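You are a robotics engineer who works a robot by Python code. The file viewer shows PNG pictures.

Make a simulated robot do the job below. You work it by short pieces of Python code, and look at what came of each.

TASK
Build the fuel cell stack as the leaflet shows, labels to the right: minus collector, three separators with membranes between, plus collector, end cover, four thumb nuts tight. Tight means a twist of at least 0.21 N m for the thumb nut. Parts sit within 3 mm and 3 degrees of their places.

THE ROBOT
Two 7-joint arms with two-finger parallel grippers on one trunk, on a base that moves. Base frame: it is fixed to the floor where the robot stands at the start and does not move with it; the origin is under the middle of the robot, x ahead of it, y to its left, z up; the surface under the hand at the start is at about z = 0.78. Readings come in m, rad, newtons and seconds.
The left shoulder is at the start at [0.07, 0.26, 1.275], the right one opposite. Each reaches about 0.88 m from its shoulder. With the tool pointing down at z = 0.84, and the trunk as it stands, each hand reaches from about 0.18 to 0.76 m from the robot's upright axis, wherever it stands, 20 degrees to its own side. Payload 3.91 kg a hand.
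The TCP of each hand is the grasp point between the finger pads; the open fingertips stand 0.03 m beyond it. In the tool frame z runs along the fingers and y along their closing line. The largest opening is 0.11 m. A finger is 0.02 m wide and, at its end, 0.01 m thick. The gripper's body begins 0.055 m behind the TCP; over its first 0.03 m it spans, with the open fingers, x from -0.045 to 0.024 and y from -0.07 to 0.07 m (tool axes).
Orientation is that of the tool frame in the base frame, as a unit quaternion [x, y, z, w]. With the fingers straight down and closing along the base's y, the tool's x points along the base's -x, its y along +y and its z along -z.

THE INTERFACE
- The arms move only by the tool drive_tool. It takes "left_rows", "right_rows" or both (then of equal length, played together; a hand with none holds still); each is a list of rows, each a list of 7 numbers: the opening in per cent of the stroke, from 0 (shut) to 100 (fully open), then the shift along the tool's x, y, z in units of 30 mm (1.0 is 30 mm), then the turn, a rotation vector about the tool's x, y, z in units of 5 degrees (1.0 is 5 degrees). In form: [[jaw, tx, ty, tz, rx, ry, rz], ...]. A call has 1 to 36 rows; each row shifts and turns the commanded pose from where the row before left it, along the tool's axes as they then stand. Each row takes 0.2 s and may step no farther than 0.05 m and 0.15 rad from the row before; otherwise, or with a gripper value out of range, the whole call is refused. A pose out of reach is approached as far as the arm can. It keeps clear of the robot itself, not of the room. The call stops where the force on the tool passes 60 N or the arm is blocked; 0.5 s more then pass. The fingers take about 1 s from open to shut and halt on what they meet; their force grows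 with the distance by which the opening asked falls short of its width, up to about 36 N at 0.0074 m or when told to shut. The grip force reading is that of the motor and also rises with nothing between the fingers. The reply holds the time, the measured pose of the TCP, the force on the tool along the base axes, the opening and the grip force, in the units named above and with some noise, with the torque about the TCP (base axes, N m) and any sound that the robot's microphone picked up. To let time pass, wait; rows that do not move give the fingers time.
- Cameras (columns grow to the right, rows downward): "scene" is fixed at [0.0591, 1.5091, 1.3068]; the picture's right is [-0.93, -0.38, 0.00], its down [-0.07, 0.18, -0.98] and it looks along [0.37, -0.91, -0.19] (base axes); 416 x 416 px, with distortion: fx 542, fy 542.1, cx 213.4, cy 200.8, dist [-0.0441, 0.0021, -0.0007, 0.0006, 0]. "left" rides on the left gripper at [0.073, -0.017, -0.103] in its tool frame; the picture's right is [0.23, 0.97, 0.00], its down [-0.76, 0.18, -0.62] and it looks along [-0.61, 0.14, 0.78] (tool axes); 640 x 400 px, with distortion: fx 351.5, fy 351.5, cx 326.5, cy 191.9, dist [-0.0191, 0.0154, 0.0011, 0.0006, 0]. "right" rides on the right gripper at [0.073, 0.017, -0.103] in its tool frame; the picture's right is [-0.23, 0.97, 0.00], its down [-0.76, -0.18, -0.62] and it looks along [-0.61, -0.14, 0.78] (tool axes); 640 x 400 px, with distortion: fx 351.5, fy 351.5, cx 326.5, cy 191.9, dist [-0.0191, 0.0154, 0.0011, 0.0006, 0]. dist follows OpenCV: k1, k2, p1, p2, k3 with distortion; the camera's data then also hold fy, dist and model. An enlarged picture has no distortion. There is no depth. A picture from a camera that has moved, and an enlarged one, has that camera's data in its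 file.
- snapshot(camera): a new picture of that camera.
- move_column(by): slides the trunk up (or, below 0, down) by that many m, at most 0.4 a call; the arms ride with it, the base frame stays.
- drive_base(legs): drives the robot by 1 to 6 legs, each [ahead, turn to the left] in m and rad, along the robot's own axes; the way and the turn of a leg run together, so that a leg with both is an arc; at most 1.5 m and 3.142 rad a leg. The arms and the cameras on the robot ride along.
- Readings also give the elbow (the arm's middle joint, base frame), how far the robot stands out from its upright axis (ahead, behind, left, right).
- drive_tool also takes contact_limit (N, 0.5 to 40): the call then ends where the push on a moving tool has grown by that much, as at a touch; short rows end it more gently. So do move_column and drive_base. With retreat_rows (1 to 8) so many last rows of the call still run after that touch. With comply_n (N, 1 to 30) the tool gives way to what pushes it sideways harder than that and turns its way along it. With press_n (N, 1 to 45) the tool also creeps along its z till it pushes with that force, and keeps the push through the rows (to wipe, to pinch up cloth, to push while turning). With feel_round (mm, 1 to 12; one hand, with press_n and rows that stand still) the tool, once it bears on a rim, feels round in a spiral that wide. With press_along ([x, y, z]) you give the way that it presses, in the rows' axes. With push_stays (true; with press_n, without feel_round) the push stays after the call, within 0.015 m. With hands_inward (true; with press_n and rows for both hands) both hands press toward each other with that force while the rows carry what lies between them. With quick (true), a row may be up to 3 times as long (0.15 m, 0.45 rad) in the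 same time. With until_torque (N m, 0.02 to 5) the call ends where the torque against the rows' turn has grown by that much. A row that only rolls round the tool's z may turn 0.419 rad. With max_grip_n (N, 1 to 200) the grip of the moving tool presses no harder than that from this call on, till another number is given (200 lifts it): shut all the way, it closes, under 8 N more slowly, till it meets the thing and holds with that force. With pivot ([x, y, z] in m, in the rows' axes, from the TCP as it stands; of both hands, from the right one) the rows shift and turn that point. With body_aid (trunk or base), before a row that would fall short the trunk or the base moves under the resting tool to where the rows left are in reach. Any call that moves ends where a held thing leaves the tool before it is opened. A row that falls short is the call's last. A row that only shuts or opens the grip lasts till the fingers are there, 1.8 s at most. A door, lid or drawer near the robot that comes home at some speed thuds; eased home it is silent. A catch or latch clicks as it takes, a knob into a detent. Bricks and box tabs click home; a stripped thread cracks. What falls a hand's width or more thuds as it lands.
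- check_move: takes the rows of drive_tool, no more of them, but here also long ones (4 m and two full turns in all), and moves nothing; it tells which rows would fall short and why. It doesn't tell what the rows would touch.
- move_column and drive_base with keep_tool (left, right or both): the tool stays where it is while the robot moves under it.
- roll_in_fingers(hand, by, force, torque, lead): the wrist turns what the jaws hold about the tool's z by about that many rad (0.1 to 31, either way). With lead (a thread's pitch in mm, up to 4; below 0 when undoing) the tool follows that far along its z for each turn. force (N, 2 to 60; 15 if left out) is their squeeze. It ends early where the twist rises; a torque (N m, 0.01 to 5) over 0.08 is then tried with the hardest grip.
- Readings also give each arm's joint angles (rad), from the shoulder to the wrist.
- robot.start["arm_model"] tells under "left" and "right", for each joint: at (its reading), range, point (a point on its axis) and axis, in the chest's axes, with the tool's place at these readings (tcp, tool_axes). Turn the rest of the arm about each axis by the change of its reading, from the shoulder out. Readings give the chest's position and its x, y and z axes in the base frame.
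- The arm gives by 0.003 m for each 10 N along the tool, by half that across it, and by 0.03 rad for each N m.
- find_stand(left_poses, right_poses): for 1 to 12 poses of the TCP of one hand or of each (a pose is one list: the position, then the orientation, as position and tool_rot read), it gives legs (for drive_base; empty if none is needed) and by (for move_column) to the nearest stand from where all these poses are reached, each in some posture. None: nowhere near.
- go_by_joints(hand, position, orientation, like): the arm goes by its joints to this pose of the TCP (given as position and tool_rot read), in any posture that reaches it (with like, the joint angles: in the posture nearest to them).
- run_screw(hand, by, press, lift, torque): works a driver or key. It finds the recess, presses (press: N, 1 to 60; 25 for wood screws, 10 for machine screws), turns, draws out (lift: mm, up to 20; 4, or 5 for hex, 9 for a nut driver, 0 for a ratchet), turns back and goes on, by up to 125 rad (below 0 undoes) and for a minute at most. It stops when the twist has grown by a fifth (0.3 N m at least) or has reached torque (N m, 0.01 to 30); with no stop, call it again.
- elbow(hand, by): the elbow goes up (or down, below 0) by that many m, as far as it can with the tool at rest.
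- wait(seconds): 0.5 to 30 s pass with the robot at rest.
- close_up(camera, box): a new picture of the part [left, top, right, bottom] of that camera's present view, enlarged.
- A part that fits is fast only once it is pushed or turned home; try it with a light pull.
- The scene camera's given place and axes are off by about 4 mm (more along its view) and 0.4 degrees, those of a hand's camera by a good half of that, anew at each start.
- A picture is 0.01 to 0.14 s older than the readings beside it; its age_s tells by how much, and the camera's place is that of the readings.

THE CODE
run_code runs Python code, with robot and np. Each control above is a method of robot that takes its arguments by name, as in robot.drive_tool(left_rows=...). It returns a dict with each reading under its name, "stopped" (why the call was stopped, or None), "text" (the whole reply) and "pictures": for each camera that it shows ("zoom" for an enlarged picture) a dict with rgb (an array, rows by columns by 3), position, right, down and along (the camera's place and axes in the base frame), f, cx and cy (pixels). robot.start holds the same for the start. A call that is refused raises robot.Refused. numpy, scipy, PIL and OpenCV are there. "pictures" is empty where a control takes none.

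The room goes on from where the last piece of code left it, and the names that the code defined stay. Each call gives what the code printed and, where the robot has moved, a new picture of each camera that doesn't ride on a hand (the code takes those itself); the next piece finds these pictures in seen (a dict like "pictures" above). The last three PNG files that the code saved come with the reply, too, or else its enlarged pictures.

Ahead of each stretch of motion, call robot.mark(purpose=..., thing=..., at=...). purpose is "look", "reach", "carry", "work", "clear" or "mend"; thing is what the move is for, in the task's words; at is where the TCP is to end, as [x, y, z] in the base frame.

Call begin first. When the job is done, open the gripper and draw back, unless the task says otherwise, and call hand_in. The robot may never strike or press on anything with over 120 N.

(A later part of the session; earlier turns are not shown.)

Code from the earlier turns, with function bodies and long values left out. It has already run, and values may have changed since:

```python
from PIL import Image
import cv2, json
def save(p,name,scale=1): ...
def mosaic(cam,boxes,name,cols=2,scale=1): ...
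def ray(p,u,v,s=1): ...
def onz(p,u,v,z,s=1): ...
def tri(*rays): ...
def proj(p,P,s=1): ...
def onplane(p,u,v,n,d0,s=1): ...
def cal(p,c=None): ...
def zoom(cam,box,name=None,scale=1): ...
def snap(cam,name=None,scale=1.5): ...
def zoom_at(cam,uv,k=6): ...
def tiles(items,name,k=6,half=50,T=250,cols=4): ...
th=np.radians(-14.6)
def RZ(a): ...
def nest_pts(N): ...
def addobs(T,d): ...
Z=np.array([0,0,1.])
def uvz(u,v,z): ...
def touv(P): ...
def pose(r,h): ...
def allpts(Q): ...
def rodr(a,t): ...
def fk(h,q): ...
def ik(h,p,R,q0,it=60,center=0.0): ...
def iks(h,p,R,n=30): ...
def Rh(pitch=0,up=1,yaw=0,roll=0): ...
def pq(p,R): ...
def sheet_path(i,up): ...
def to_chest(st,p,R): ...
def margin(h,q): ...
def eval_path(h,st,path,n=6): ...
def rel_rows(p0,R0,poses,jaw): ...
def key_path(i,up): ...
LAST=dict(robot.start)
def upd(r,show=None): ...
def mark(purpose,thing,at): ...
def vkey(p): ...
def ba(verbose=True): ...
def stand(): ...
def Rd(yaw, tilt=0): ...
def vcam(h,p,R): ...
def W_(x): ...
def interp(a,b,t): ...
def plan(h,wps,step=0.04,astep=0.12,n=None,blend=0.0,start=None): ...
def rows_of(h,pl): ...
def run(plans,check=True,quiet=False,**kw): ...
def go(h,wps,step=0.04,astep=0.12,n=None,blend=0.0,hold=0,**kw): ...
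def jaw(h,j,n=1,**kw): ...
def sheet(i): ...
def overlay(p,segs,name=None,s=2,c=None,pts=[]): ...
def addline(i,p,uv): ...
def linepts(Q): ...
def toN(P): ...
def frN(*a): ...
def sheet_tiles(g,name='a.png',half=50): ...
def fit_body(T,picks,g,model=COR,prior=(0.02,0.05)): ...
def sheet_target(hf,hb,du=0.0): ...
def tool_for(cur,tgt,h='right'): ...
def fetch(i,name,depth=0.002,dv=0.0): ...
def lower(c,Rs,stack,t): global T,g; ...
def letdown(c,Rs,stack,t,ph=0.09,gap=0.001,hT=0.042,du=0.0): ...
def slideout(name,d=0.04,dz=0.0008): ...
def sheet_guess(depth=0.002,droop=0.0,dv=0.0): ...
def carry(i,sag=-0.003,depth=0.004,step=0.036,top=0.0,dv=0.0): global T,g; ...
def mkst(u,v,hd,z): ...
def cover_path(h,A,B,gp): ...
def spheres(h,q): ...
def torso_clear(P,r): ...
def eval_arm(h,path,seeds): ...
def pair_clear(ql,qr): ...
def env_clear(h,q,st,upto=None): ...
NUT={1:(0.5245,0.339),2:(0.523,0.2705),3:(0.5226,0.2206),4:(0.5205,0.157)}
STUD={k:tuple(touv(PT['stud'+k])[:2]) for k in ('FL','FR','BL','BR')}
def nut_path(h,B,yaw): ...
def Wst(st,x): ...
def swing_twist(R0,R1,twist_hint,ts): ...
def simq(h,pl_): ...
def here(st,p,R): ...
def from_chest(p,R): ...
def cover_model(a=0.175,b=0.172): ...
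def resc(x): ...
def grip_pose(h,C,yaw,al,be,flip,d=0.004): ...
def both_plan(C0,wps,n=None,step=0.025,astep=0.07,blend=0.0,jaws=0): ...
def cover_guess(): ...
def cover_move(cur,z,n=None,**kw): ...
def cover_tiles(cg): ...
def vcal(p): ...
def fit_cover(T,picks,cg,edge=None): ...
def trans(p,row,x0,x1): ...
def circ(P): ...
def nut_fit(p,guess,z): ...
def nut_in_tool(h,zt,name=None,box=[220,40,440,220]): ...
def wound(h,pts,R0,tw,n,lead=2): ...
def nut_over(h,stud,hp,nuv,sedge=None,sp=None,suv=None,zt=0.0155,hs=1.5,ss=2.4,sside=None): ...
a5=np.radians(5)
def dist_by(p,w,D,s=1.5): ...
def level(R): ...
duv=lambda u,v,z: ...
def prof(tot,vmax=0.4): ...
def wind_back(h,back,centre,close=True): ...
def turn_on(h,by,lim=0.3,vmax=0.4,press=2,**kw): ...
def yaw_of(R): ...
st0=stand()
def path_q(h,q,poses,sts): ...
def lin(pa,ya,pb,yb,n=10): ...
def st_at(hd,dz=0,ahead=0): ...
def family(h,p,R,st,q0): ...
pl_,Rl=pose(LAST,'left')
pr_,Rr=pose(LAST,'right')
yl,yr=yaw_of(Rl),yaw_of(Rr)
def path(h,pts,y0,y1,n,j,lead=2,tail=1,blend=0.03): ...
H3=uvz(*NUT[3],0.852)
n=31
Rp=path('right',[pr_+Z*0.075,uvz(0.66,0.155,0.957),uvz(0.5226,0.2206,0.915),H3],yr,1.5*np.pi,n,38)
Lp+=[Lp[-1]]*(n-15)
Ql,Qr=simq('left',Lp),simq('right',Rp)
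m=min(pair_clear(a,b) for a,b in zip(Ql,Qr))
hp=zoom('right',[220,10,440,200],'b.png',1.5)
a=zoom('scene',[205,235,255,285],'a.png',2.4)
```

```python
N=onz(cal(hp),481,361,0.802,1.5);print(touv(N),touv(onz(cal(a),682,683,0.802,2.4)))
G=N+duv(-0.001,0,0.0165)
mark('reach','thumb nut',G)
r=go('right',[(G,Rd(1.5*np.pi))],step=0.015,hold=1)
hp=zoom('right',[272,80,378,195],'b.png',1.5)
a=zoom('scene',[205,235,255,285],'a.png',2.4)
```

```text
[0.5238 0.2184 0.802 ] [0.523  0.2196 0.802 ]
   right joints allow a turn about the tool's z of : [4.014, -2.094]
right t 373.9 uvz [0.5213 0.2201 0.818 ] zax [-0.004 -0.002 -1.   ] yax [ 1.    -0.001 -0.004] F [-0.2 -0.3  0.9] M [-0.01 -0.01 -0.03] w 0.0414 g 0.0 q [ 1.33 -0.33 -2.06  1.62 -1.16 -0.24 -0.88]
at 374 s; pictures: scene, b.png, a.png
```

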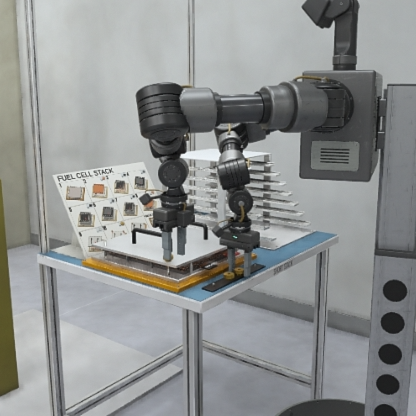

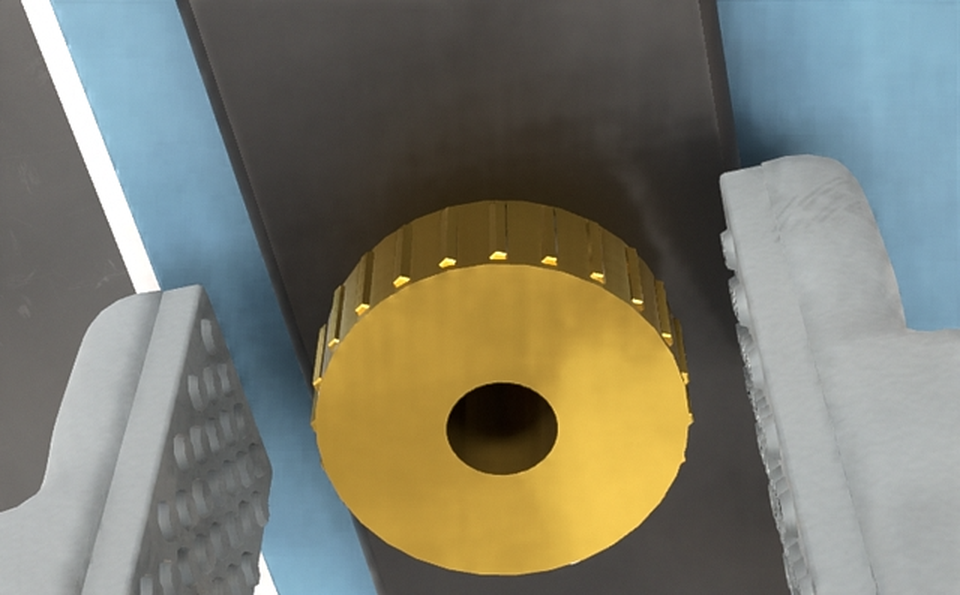

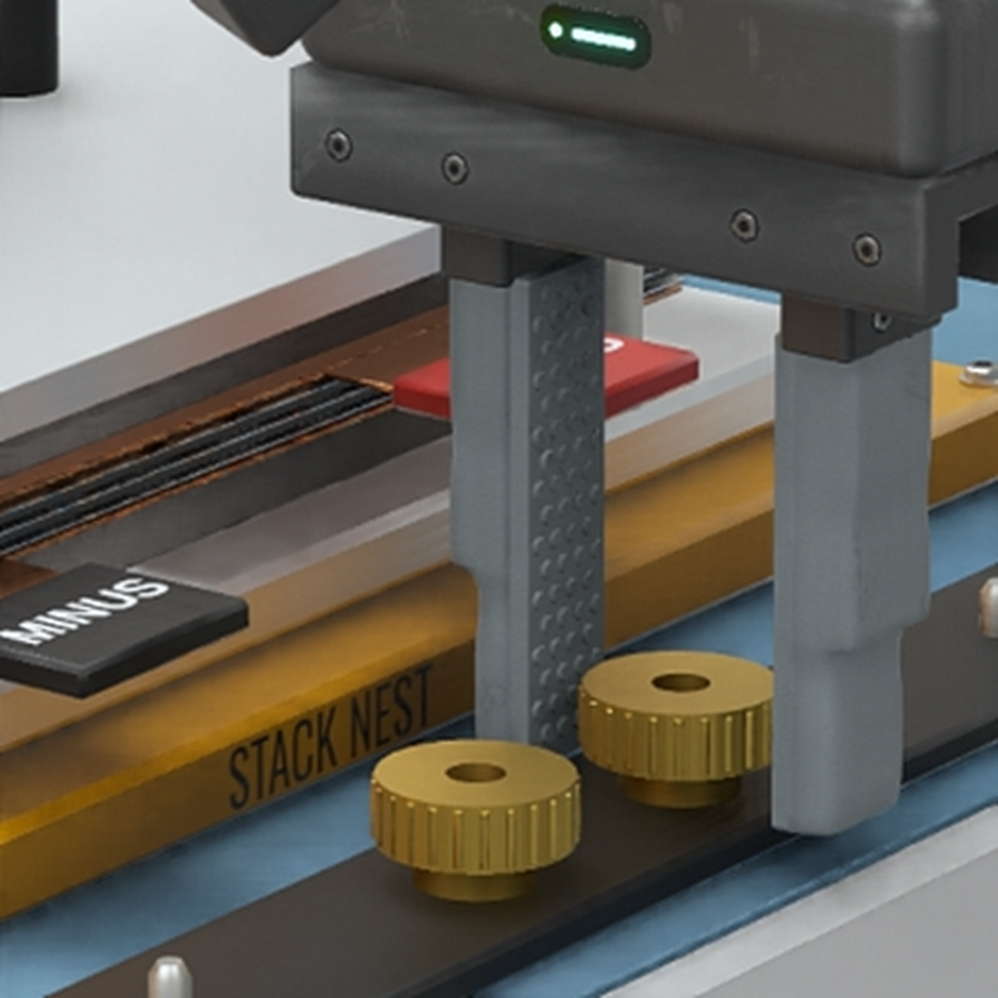

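```python
r=jaw('right',0)
assert 0.026<r['right_width']<0.030
pl_,Rl=pose(LAST,'left');pr_,Rr=pose(LAST,'right')
HF=uvz(*STUD['FR'],0.93);H2=uvz(0.523,0.2700,0.852)
n=17
Rp=path('right',[pr_+Z*0.05,uvz(0.57,0.15,0.93),HF],1.5*np.pi,5.8,14,0,lead=2,tail=0);Rp+=[Rp[-1]]*(n-14)
Lp=path('left',[uvz(0.523,0.29,0.90),H2],np.pi,np.pi,11,38);Lp=[(pl_,Rl,38)]*5+Lp+Lp[-1:]
Ql,Qr=simq('left',Lp),simq('right',Rp)
cl_=[round(float(pair_clear(a,b)),3) for a,b in zip(Ql,Qr)];print(cl_,min(env_clear('right',q,stand(),7) for q in Qr))
print(robot.check_move(left_rows=rows_of('left',Lp),right_rows=rows_of('right',Rp))['text'])
if min(cl_)>0.03:
    mark('carry','thumb nut',HF)
    r=run({'left':Lp,'right':Rp})
    hl=zoom('left',[220,10,440,200],'b.png',1.5)
    a=zoom('scene',[205,235,255,285],'a.png',2.4)
    hp=zoom('right',[272,60,378,175],'c.png',1.5)
```

```text
left_mean force : [0.29, 0.04, -0.28]
   right_mean force : [0.25, 0.07, 0.12]
   right joints allow a turn about the tool's z of : [4.014, -2.094]
right t 374.5 uvz [0.5217 0.2202 0.8177] zax [-0.004 -0.002 -1.   ] yax [ 1.    -0.001 -0.004] F [-0.7  0.   0.7] M [-0.02 -0.01  0.01] w 0.0282 g 36.4 q [ 1.33 -0.33 -2.06  1.61 -1.16 -0.24 -0.89]
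[0.079, 0.073, 0.07, 0.077, 0.09, 0.096, 0.094, 0.089, 0.087, 0.084, 0.083, 0.084, 0.084, 0.077, 0.068, 0.065, 0.065] 0.11764158685185605
every row is in reach
   left joints allow a turn about the tool's z of : [2.967, -2.967]
   right joints allow a turn about the tool's z of : [5.061, -0.873]
left t 378.3 uvz [0.5214 0.2706 0.8519] zax [-0.002  0.002 -1.   ] yax [-0.002 -1.    -0.002] F [-0.3 -0.2  0.2] M [0.03 0.03 0.02] w 0.042 g 0.1 q [ 1.4   0.24 -2.05  2.18 -1.23 -0.43  0.03]
right t 378.3 uvz [0.6447 0.0777 0.9298] zax [ 0.004 -0.    -1.   ] yax [0.471 0.882 0.001] F [-0.3  0.2 -0.2] M [-0.02 -0.01  0.  ] w 0.0282 g 36.7 q [ 1.66  0.16 -2.02  2.1  -1.15 -0.14 -2.03]
at 378 s; pictures: scene, b.png, a.png, c.png
```

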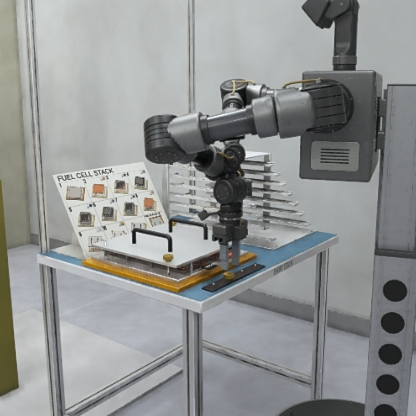

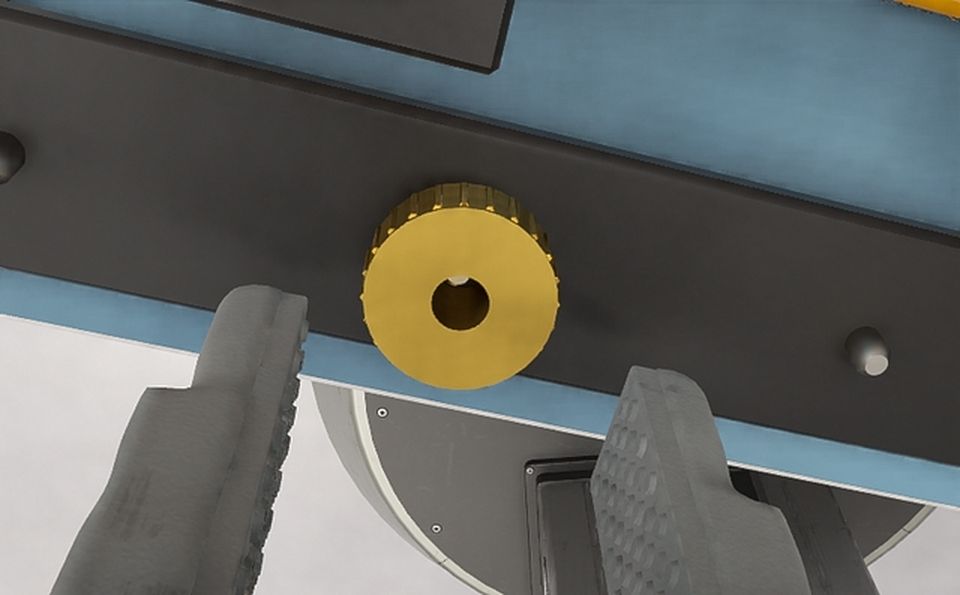

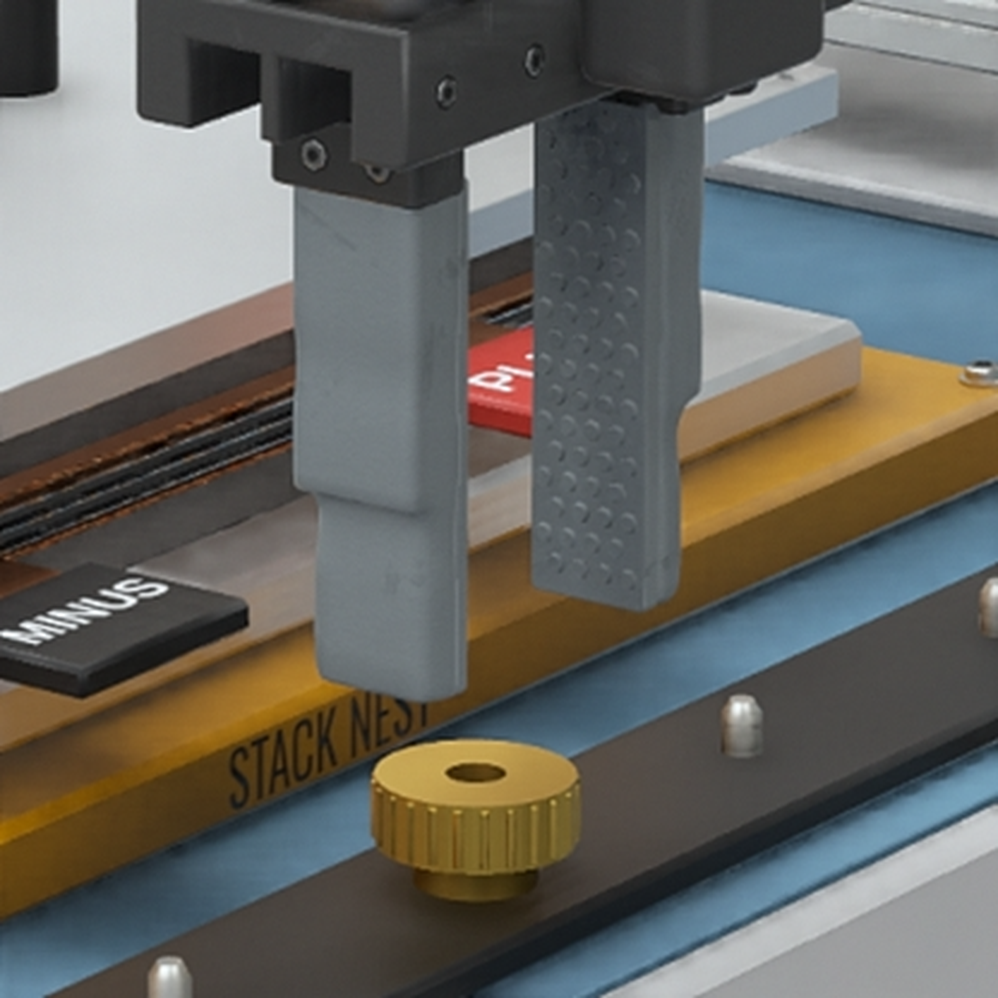

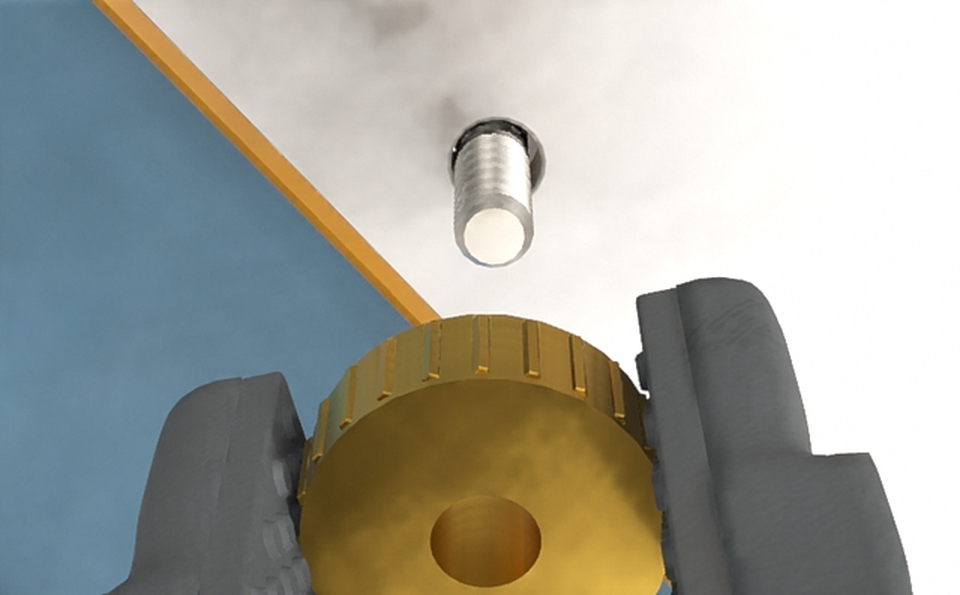

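```python
N=onz(cal(hl),460,304,0.802,1.5);print(touv(N),touv(onz(cal(a),475,772,0.802,2.4)))
G=N+duv(-0.0008,0.0004,0.017)
mark('reach','thumb nut',G)
r=go('left',[(G,Rd(np.pi))],step=0.015)
assert np.linalg.norm(pose(LAST,'left')[0]-G)<0.003
r=jaw('left',0)
assert 0.026<r['left_width']<0.030
pl_,Rl=pose(LAST,'left');ZT={'left':pl_[2]-0.802,'right':0.0157}
W=uvz(0.77,0.391,0.93)
Lp=path('left',[pl_+Z*0.055,uvz(0.60,0.355,0.932),W],np.pi,4.75,16,0,lead=2,tail=0)
Ql=simq('left',Lp);qr=np.array(LAST['right_joint angles']);m=min(pair_clear(q,qr) for q in Ql);print(m,Ql[-1].round(2));assert m>0.03
mark('carry','thumb nut',W)
r=run({'left':Lp})
# model of the base turn with both tools kept
q={h:np.array(LAST[h+'_joint angles']) for h in ('left','right')}
for hd in np.linspace(17.4,-6.5,6):
    st=st_at(hd);es=[]
    for h in q: q[h],e=ik(h,*to_chest(st,*pose(LAST,h)),q[h]);es.append(round(e,4))
    print(round(hd,1),q['left'].round(2),q['right'].round(2),es,round(pair_clear(q['left'],q['right']),3),round(env_clear('right',q['right'],st,7),3))
hl=zoom('left',[272,80,378,195],'b.png',1.5)
```

```text
[0.5261 0.2716 0.802 ] [0.5244 0.2699 0.802 ]
   left joints allow a turn about the tool's z of : [2.967, -3.142]
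left t 379.5 uvz [0.5268 0.2718 0.821 ] zax [ 0.002 -0.004 -1.   ] yax [-0.002 -1.     0.004] F [0.5 0.4 0.2] M [-0.03 -0.01  0.04] w 0.042 g 0.0 q [ 1.33  0.26 -2.06  2.09 -1.18 -0.48 -0.08]
   left_mean force : [0.0, -0.13, 0.48]
   right_mean force : [0.15, -0.05, -0.75]
   left joints allow a turn about the tool's z of : [2.967, -3.142]
left t 380.2 uvz [0.5268 0.2715 0.821 ] zax [ 0.002 -0.004 -1.   ] yax [-0.002 -1.     0.004] F [-0.4  0.8  1.3] M [ 0.03  0.02 -0.01] w 0.0274 g 36.5 q [ 1.33  0.26 -2.06  2.09 -1.18 -0.48 -0.08]
0.06650097577954636 [ 1.56  0.27 -1.88  1.23 -1.28  0.09  0.72]
   left joints allow a turn about the tool's z of : [4.014, -2.269]
left t 383.8 uvz [0.77   0.3931 0.9272] zax [-0.003  0.002 -1.   ] yax [ 0.999  0.042 -0.003] F [ 0.4 -0.4 -0.3] M [-0.    0.04  0.  ] w 0.0274 g 35.4 q [ 1.59  0.26 -1.95  1.25 -1.22  0.13  0.74]
17.4 [ 1.59  0.26 -1.95  1.24 -1.23  0.14  0.74] [ 1.66  0.16 -2.02  2.1  -1.15 -0.13 -2.03] [np.float64(0.0), np.float64(0.0)] 0.219 0.14
12.6 [ 1.59  0.4  -1.93  1.37 -1.23  0.09  0.81] [ 1.66  0.08 -2.    2.01 -1.15 -0.1  -2.11] [np.float64(0.0001), np.float64(0.0)] 0.219 0.14
7.8 [ 1.59  0.53 -1.93  1.49 -1.23  0.05  0.87] [ 1.66 -0.   -1.99  1.93 -1.15 -0.06 -2.19] [np.float64(0.0), np.float64(0.0)] 0.219 0.14
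3.1 [ 1.6   0.67 -1.93  1.6  -1.24  0.01  0.92] [ 1.66 -0.09 -1.98  1.84 -1.15 -0.03 -2.26] [np.float64(0.0), np.float64(0.0)] 0.219 0.14
-1.7 [ 1.6   0.8  -1.93  1.69 -1.24 -0.02  0.96] [ 1.66 -0.17 -1.97  1.75 -1.15  0.   -2.34] [np.float64(0.0), np.float64(0.0)] 0.219 0.14
-6.5 [ 1.61  0.94 -1.94  1.78 -1.24 -0.04  0.99] [ 1.66 -0.26 -1.97  1.67 -1.14  0.04 -2.42] [np.float64(0.0), np.float64(0.0)] 0.219 0.14
at 384 s; pictures: scene, b.png
```

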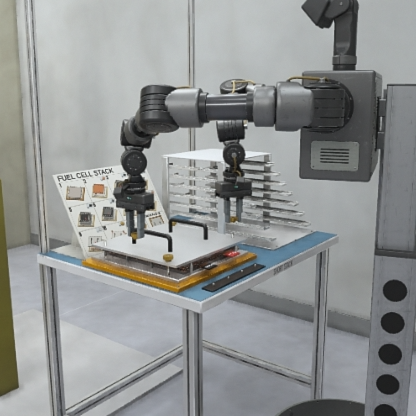

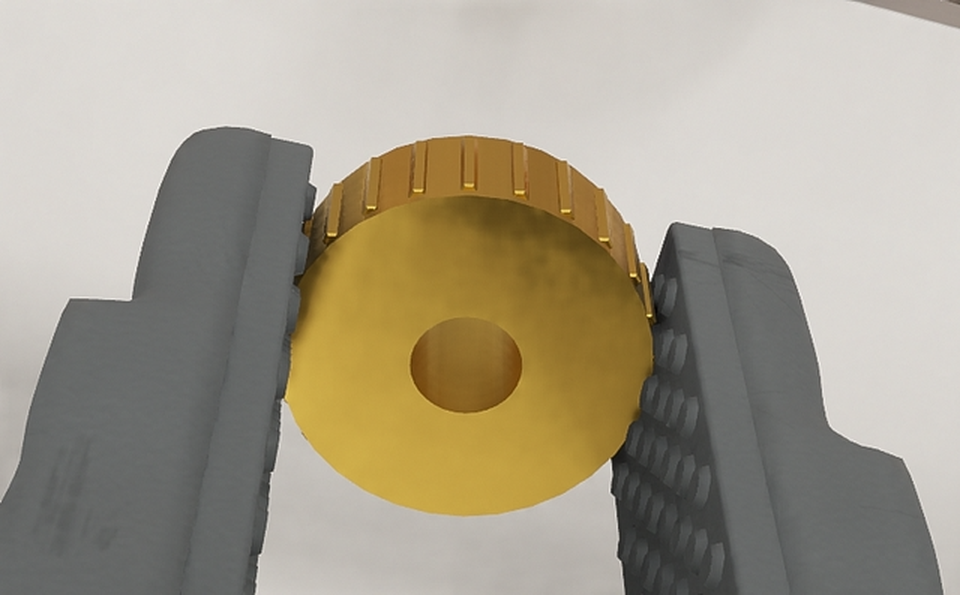

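```python
HB=uvz(*STUD['BL'],0.928)
mark('carry','thumb nut',HB)
r=upd(robot.drive_base(legs=[[0,-0.40]],keep_tool='both'),['left','right'])
print(LAST['robot x, y, heading'],np.degrees(stand()[2]-th),stand())
pl_,Rl=pose(LAST,'left')
Lp=path('left',[HB],yaw_of(Rl)%(2*np.pi),6.1,10,0,lead=0,tail=0)
print(simq('left',Lp)[-1].round(2))
r=run({'left':Lp+Lp[-1:]})
hl=zoom('left',[272,70,378,185],'b.png',1.5)
hp=zoom('right',[272,70,378,185],'c.png',1.5)
sl=zoom('scene',[87,212,123,248]);sr=zoom('scene',[215,204,251,240])
Image.fromarray(cv2.resize(np.hstack([sl['rgb'],sr['rgb']]),None,fx=1.5,fy=1.5,interpolation=cv2.INTER_CUBIC)).save('a.png')
```

```text
left t 388.0 uvz [0.7667 0.3972 0.9277] zax [-0.004 -0.005 -1.   ] yax [ 0.999  0.048 -0.004] F [-0.6 -0.2 -0.2] M [ 0.04 -0.01  0.02] w 0.0274 g 36.3 q [ 1.6   0.92 -1.92  1.77 -1.24 -0.04  0.97]
right t 388.0 uvz [0.6448 0.0807 0.9294] zax [ 0.002  0.002 -1.   ] yax [0.459 0.888 0.003] F [-0.1  0.4 -0.9] M [0.03 0.01 0.03] w 0.0282 g 36.3 q [ 1.66 -0.24 -1.98  1.69 -1.13  0.03 -2.4 ]
[0.2518, -0.0166, -0.344] -5.112406708857045 (0.2511, -0.0169, np.float64(-0.3440464005617747), 1.2753)
[ 1.52  0.59 -1.82  0.97 -1.32  0.12  1.88]
   left joints allow a turn about the tool's z of : [5.236, -1.222]
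left t 390.6 uvz [0.9058 0.3907 0.9287] zax [-0.     0.004 -1.   ] yax [0.184 0.983 0.004] F [ 0.6  0.2 -0.4] M [0.   0.02 0.03] w 0.0274 g 36.0 q [ 1.57  0.58 -1.95  1.   -1.25  0.19  1.93]
at 391 s; pictures: scene, b.png, c.png, a.png
```

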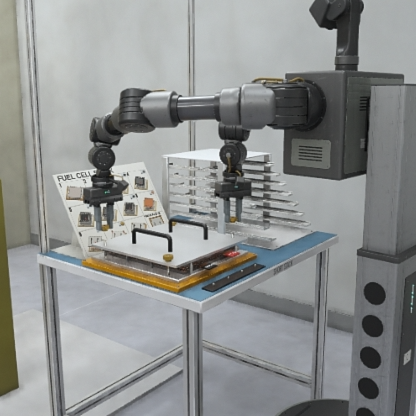

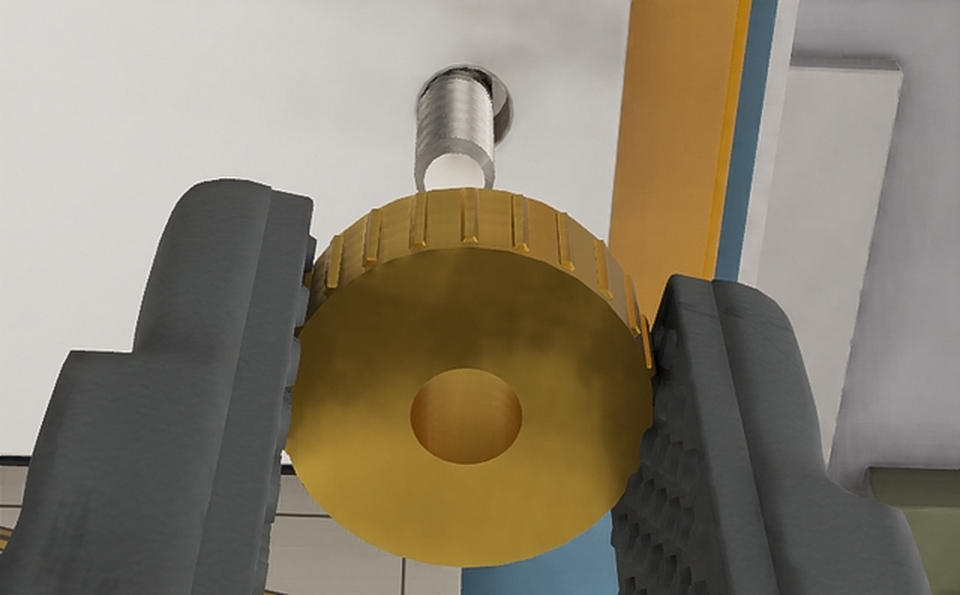

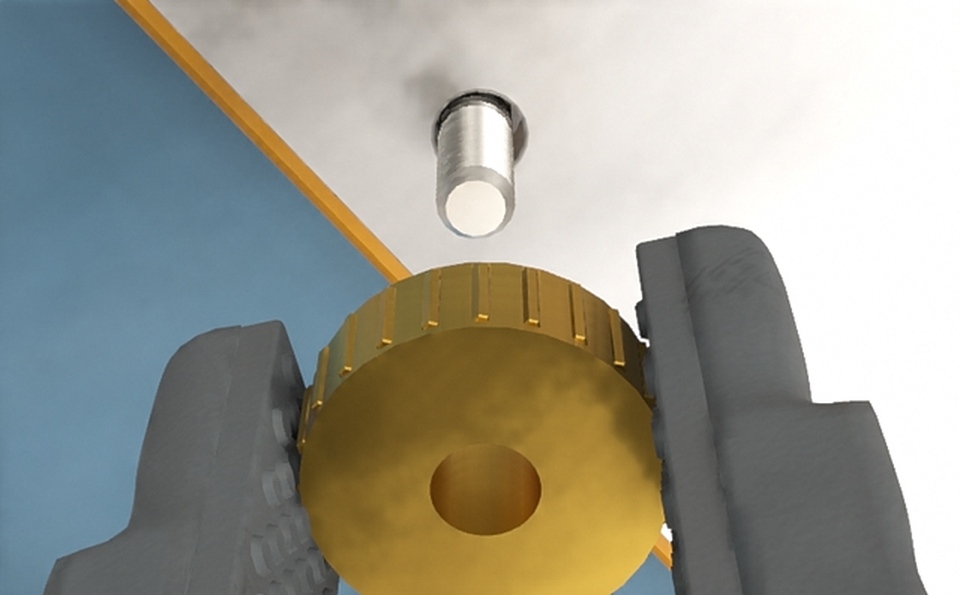

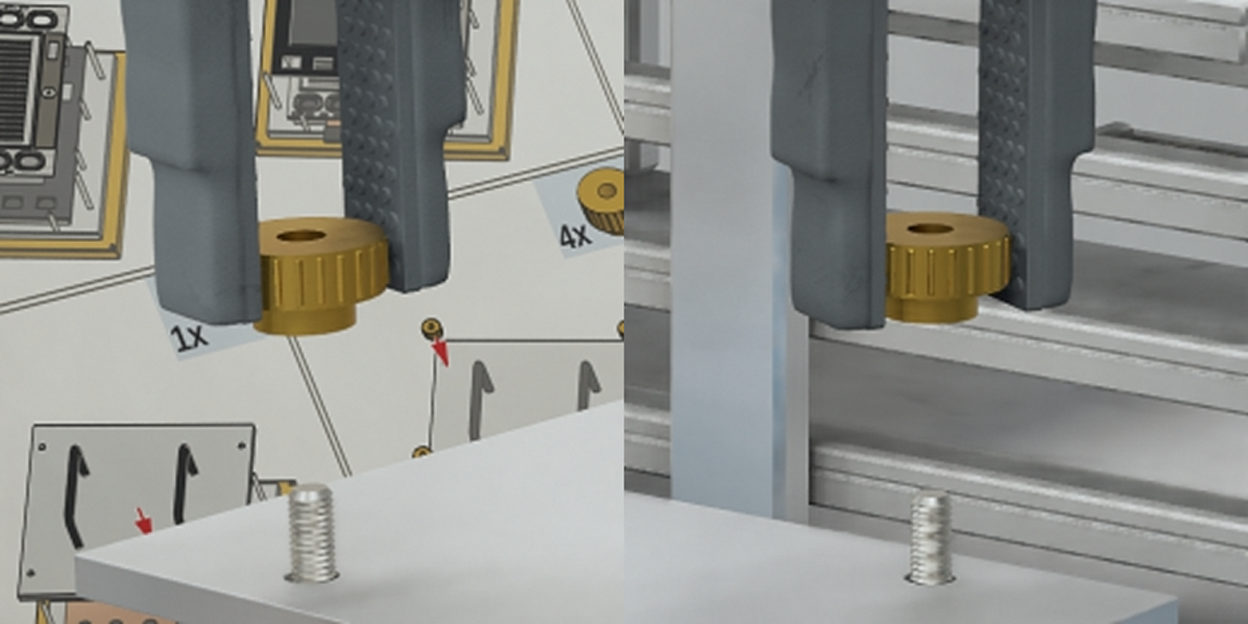

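```python
dl=nut_over('left','BL',hl,(466.5,416),sedge=(455,154),sp=sl,suv=(301,236),zt=0.0188,ss=1.5)
dr=nut_over('right','FR',hp,(486,489),sedge=(476,181),sp=sr,suv=(930-624,228),zt=0.0157,ss=1.5)
T={}
for h,d in (('left',dl),('right',dr)):
    p,R=pose(LAST,h);T[h]=(p-d+Z*0.0205,level(R));assert np.linalg.norm(d[:2])<0.006
mark('carry','thumb nuts',T['left'][0])
P={h:plan(h,[T[h]],n=4) for h in T};r=run({h:P[h]+P[h][-1:] for h in P})
def look2():
    global hl,hp,sl,sr
    hl=zoom('left',[272,70,378,185],'b.png',1.5);hp=zoom('right',[272,70,378,185],'c.png',1.5)
    sl=zoom('scene',[87,220,123,256]);sr=zoom('scene',[215,212,251,248])
    Image.fromarray(cv2.resize(np.hstack([sl['rgb'],sr['rgb']]),None,fx=1.5,fy=1.5,interpolation=cv2.INTER_CUBIC)).save('a.png')
look2()
```

```text
nut - stud (u,v,z) mm [-1.73  1.06 46.29] sd [0.23 0.26 0.23] res [ 0.1  0.2 -0.1 -0.4  0.3  0.2 -0.2  0.2 -0.4 -0.7  0.3 -0.  -0. ]
nut - stud (u,v,z) mm [ 0.22  0.68 50.7 ] sd [0.2  0.33 0.24] res [-0.1  0.  -0.1 -0.2 -0.1  0.2 -0.5 -1.  -0.4 -1.1  0.4 -0.3 -0. ]
   left joints allow a turn about the tool's z of : [5.236, -1.222]
   right joints allow a turn about the tool's z of : [5.411, -0.698]
left t 391.9 uvz [0.9083 0.3876 0.9026] zax [ 0.006 -0.002 -1.   ] yax [ 0.184  0.983 -0.001] F [ 0.4  0.7 -0.8] M [ 0.01  0.01 -0.02] w 0.0274 g 35.9 q [ 1.51  0.56 -1.94  0.95 -1.2   0.19  1.92]
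right t 391.9 uvz [0.643  0.0806 0.8995] zax [ 0.002  0.002 -1.   ] yax [0.459 0.888 0.003] F [-0.2 -0.9 -1.2] M [-0.02  0.01  0.01] w 0.0282 g 36.3 q [ 1.6  -0.26 -2.03  1.64 -1.1  -0.01 -2.43]
at 392 s; pictures: scene, b.png, c.png, a.png
```

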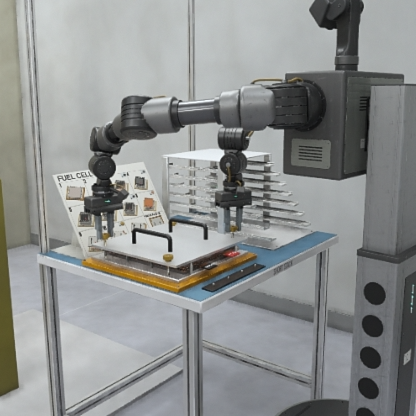

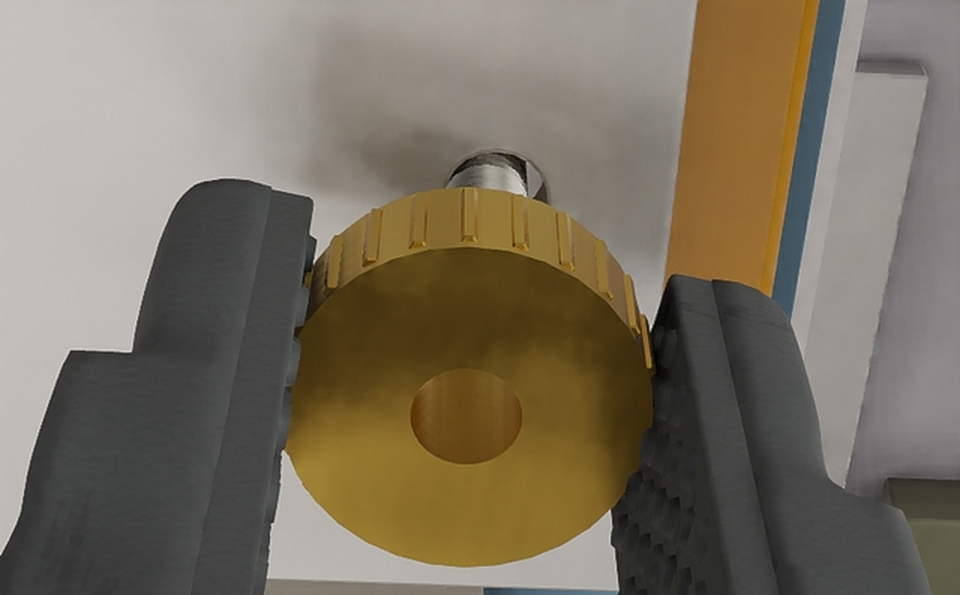

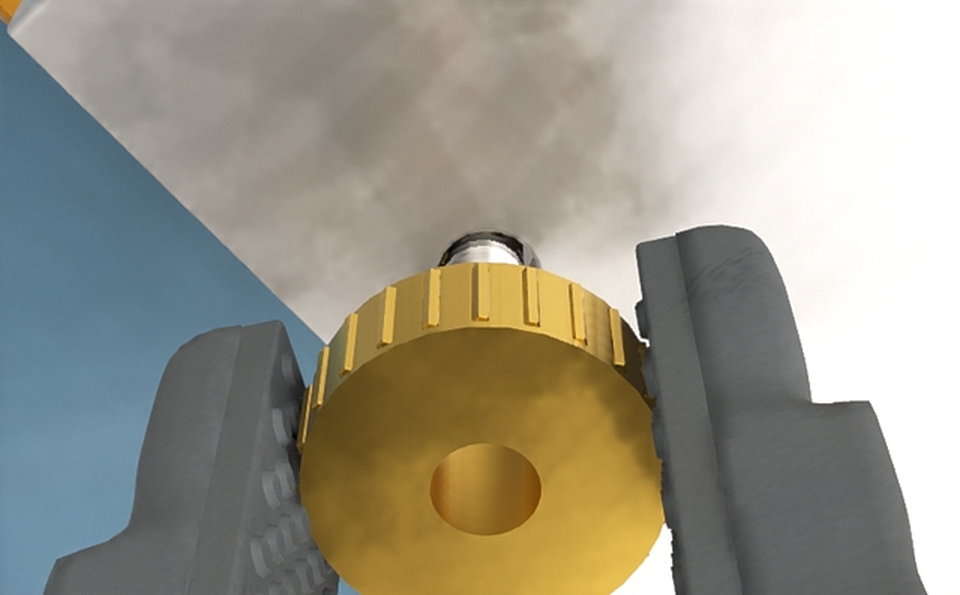

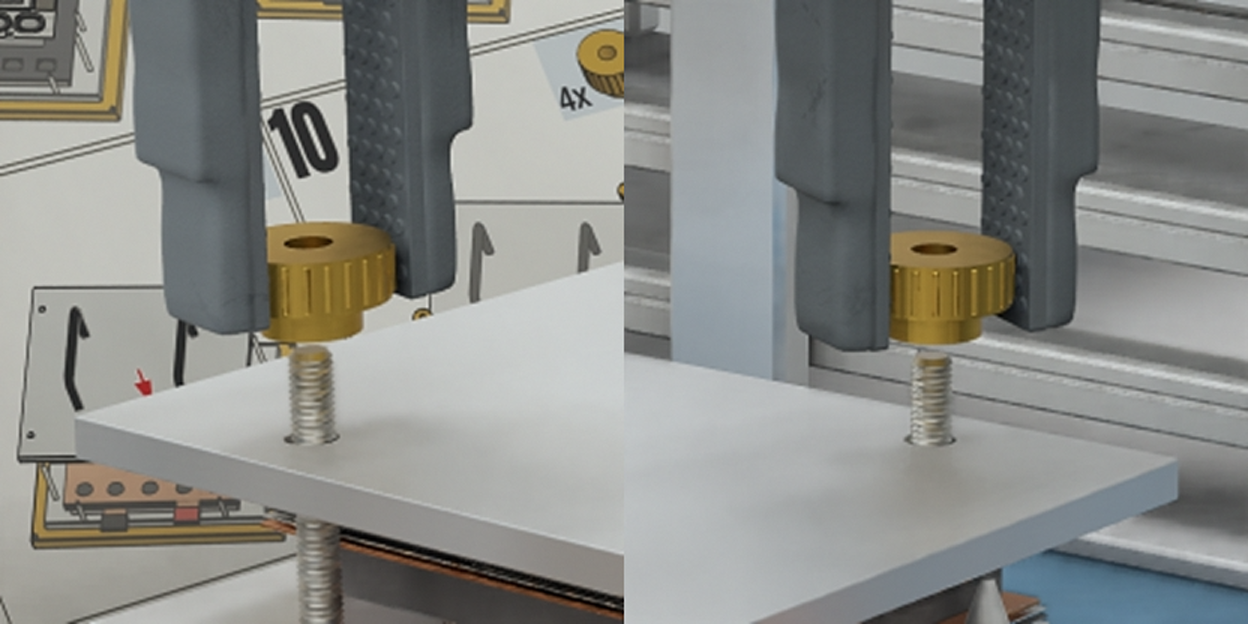

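```python
P={}
for h,d in (('left',duv(-0.0011,0.0023,0)),('right',duv(0.0012,-0.0004,0))):
    p,R=pose(LAST,h);R=level(R)
    P[h]=[(p+d*f-Z*z,R,0) for f,z in ((0.7,0.0005),(1,0.0015),(1,0.004),(1,0.008),(1,0.012),(1,0.0135))]
mark('carry','thumb nuts',P['left'][-1][0])
r=run(P,contact_limit=5)
look2()
```

```text
STOPPED: stopped in row 6 (left hand): the force on the tool changed by as much as was asked; the commanded pose now lies on the row's line, as far along as the tool got
   left joints allow a turn about the tool's z of : [5.236, -1.222]
   right joints allow a turn about the tool's z of : [5.585, -0.698]
   stopped in row 6 (left hand) : the force on the tool changed by as much as was asked; the commanded pose now lies on the row's line, as far along as the tool got
left t 393.6 uvz [0.906  0.3895 0.8967] zax [-0.006 -0.006 -1.   ] yax [ 0.184  0.983 -0.007] F [ 1.8 -2.1  0.1] M [-0.08 -0.02 -0.02] w 0.0274 g 36.4 q [ 1.5   0.55 -1.95  0.93 -1.2   0.2   1.9 ]
right t 393.6 uvz [0.6456 0.0792 0.8917] zax [-0.004 -0.004 -1.   ] yax [ 0.458  0.889 -0.005] F [-0.  -1.   0.1] M [-0.02  0.03 -0.03] w 0.0282 g 36.2 q [ 1.58 -0.26 -2.04  1.62 -1.1  -0.   -2.45]
at 394 s; pictures: scene, b.png, c.png, a.png
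```

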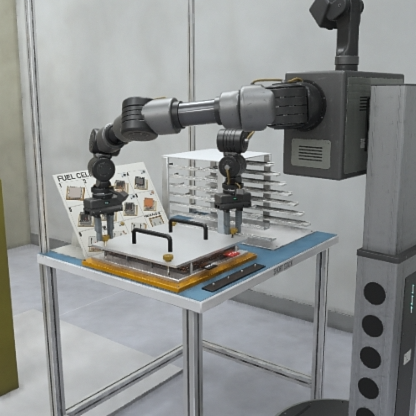

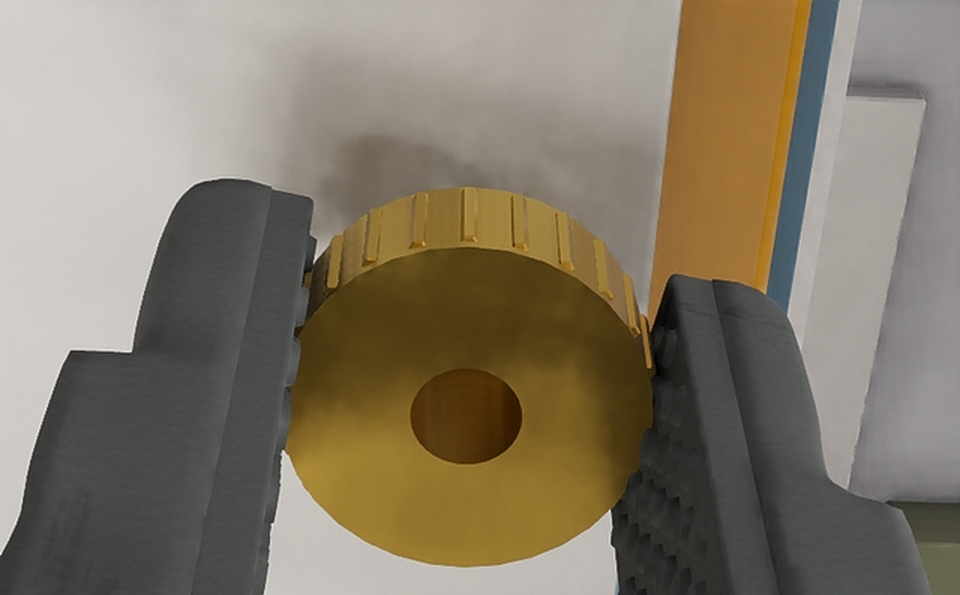

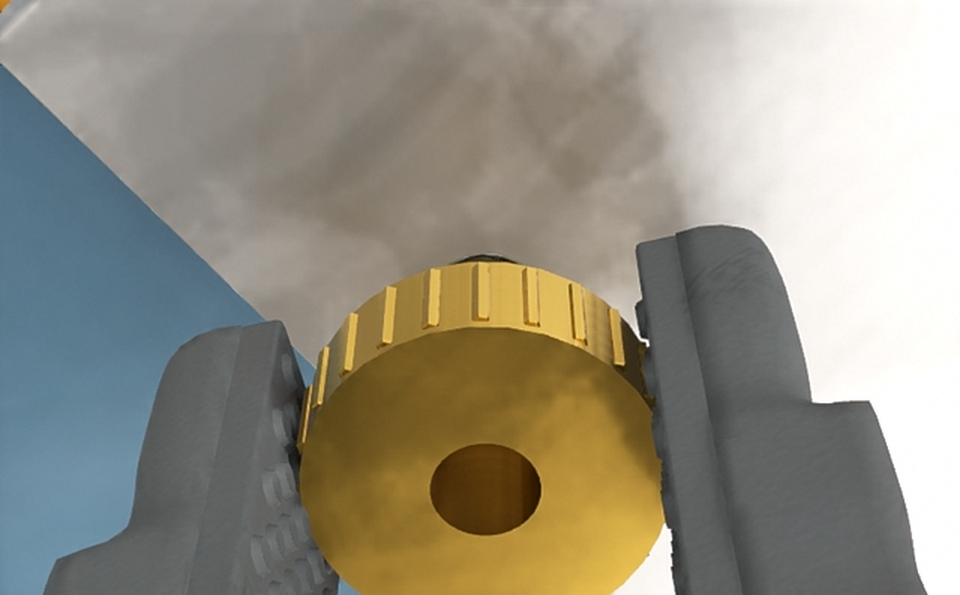

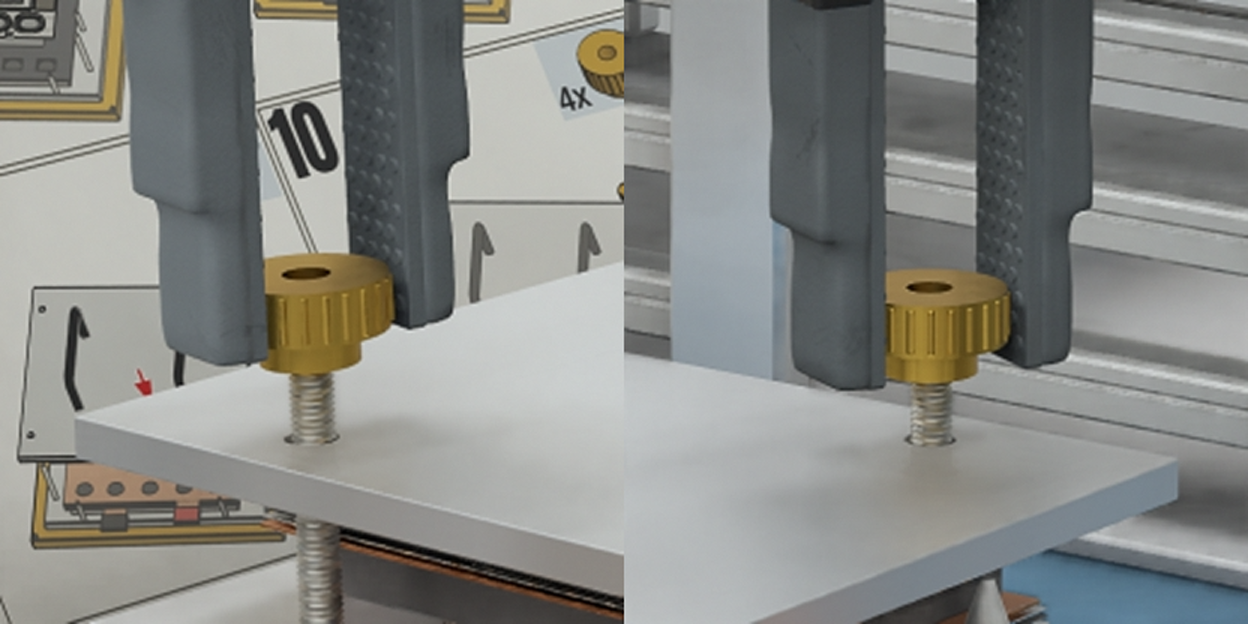

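```python
def ecc_rows(tws,off):
    out=[]
    for x in tws:
        s=np.array([off,0,0])-RZ(x)@[off,0,0];out.append([0,float(s[0]/0.03),float(s[1]/0.03),0,0,0,float(x/a5)])
    return out
still=[[0,0,0,0,0,0,0]]
tws=prof(4.85)
LR=still*5+ecc_rows(tws,0.0005);RR_=still*5+ecc_rows(tws,-0.0018)
Ql=simq('left',[(pose(LAST,'left')[0]-Z*0.012,pose(LAST,'left')[1]@RZ(t),0) for t in np.cumsum(tws)]);Qr=simq('right',[(pose(LAST,'right')[0]-Z*0.012,pose(LAST,'right')[1]@RZ(t),0) for t in np.cumsum(tws)])
m=(min(pair_clear(a,b) for a,b in zip(Ql,Qr)),min(env_clear('left',q,stand(),11) for q in Ql),min(env_clear('right',q,stand(),11) for q in Qr));print(m);assert min(m)>0.015
mark('work','thumb nuts',pose(LAST,'left')[0]-Z*0.01)
try:
    r=upd(robot.drive_tool(left_rows=LR,right_rows=RR_,press_n=4,until_torque=0.18),['left','right'])
except robot.Refused as e: print('refused',e)
look2()
```

```text
(np.float64(0.2267438141158506), np.float64(0.019914706815271764), np.float64(0.05563470039858883))
   left joints allow a turn about the tool's z of : [0.349, -6.109]
   right joints allow a turn about the tool's z of : [0.698, -5.585]
left t 398.0 uvz [0.9079 0.3898 0.8872] zax [ 0.004 -0.004 -1.   ] yax [-0.948  0.318 -0.005] F [ 4.2 -4.   3.7] M [-0.12 -0.04  0.02] w 0.0273 g 35.5 q [ 1.68  0.45 -2.58  1.1  -0.7   0.48 -2.56]
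right t 398.0 uvz [0.6443 0.0783 0.8829] zax [ 0.001  0.003 -1.   ] yax [-0.819  0.574  0.001] F [-2.9  1.7  0. ] M [-0.04 -0.12  0.02] w 0.0282 g 36.0 q [ 1.3  -0.18 -1.7   1.53 -1.48 -0.26  2.24]
at 398 s; pictures: scene, b.png, c.png, a.png
```

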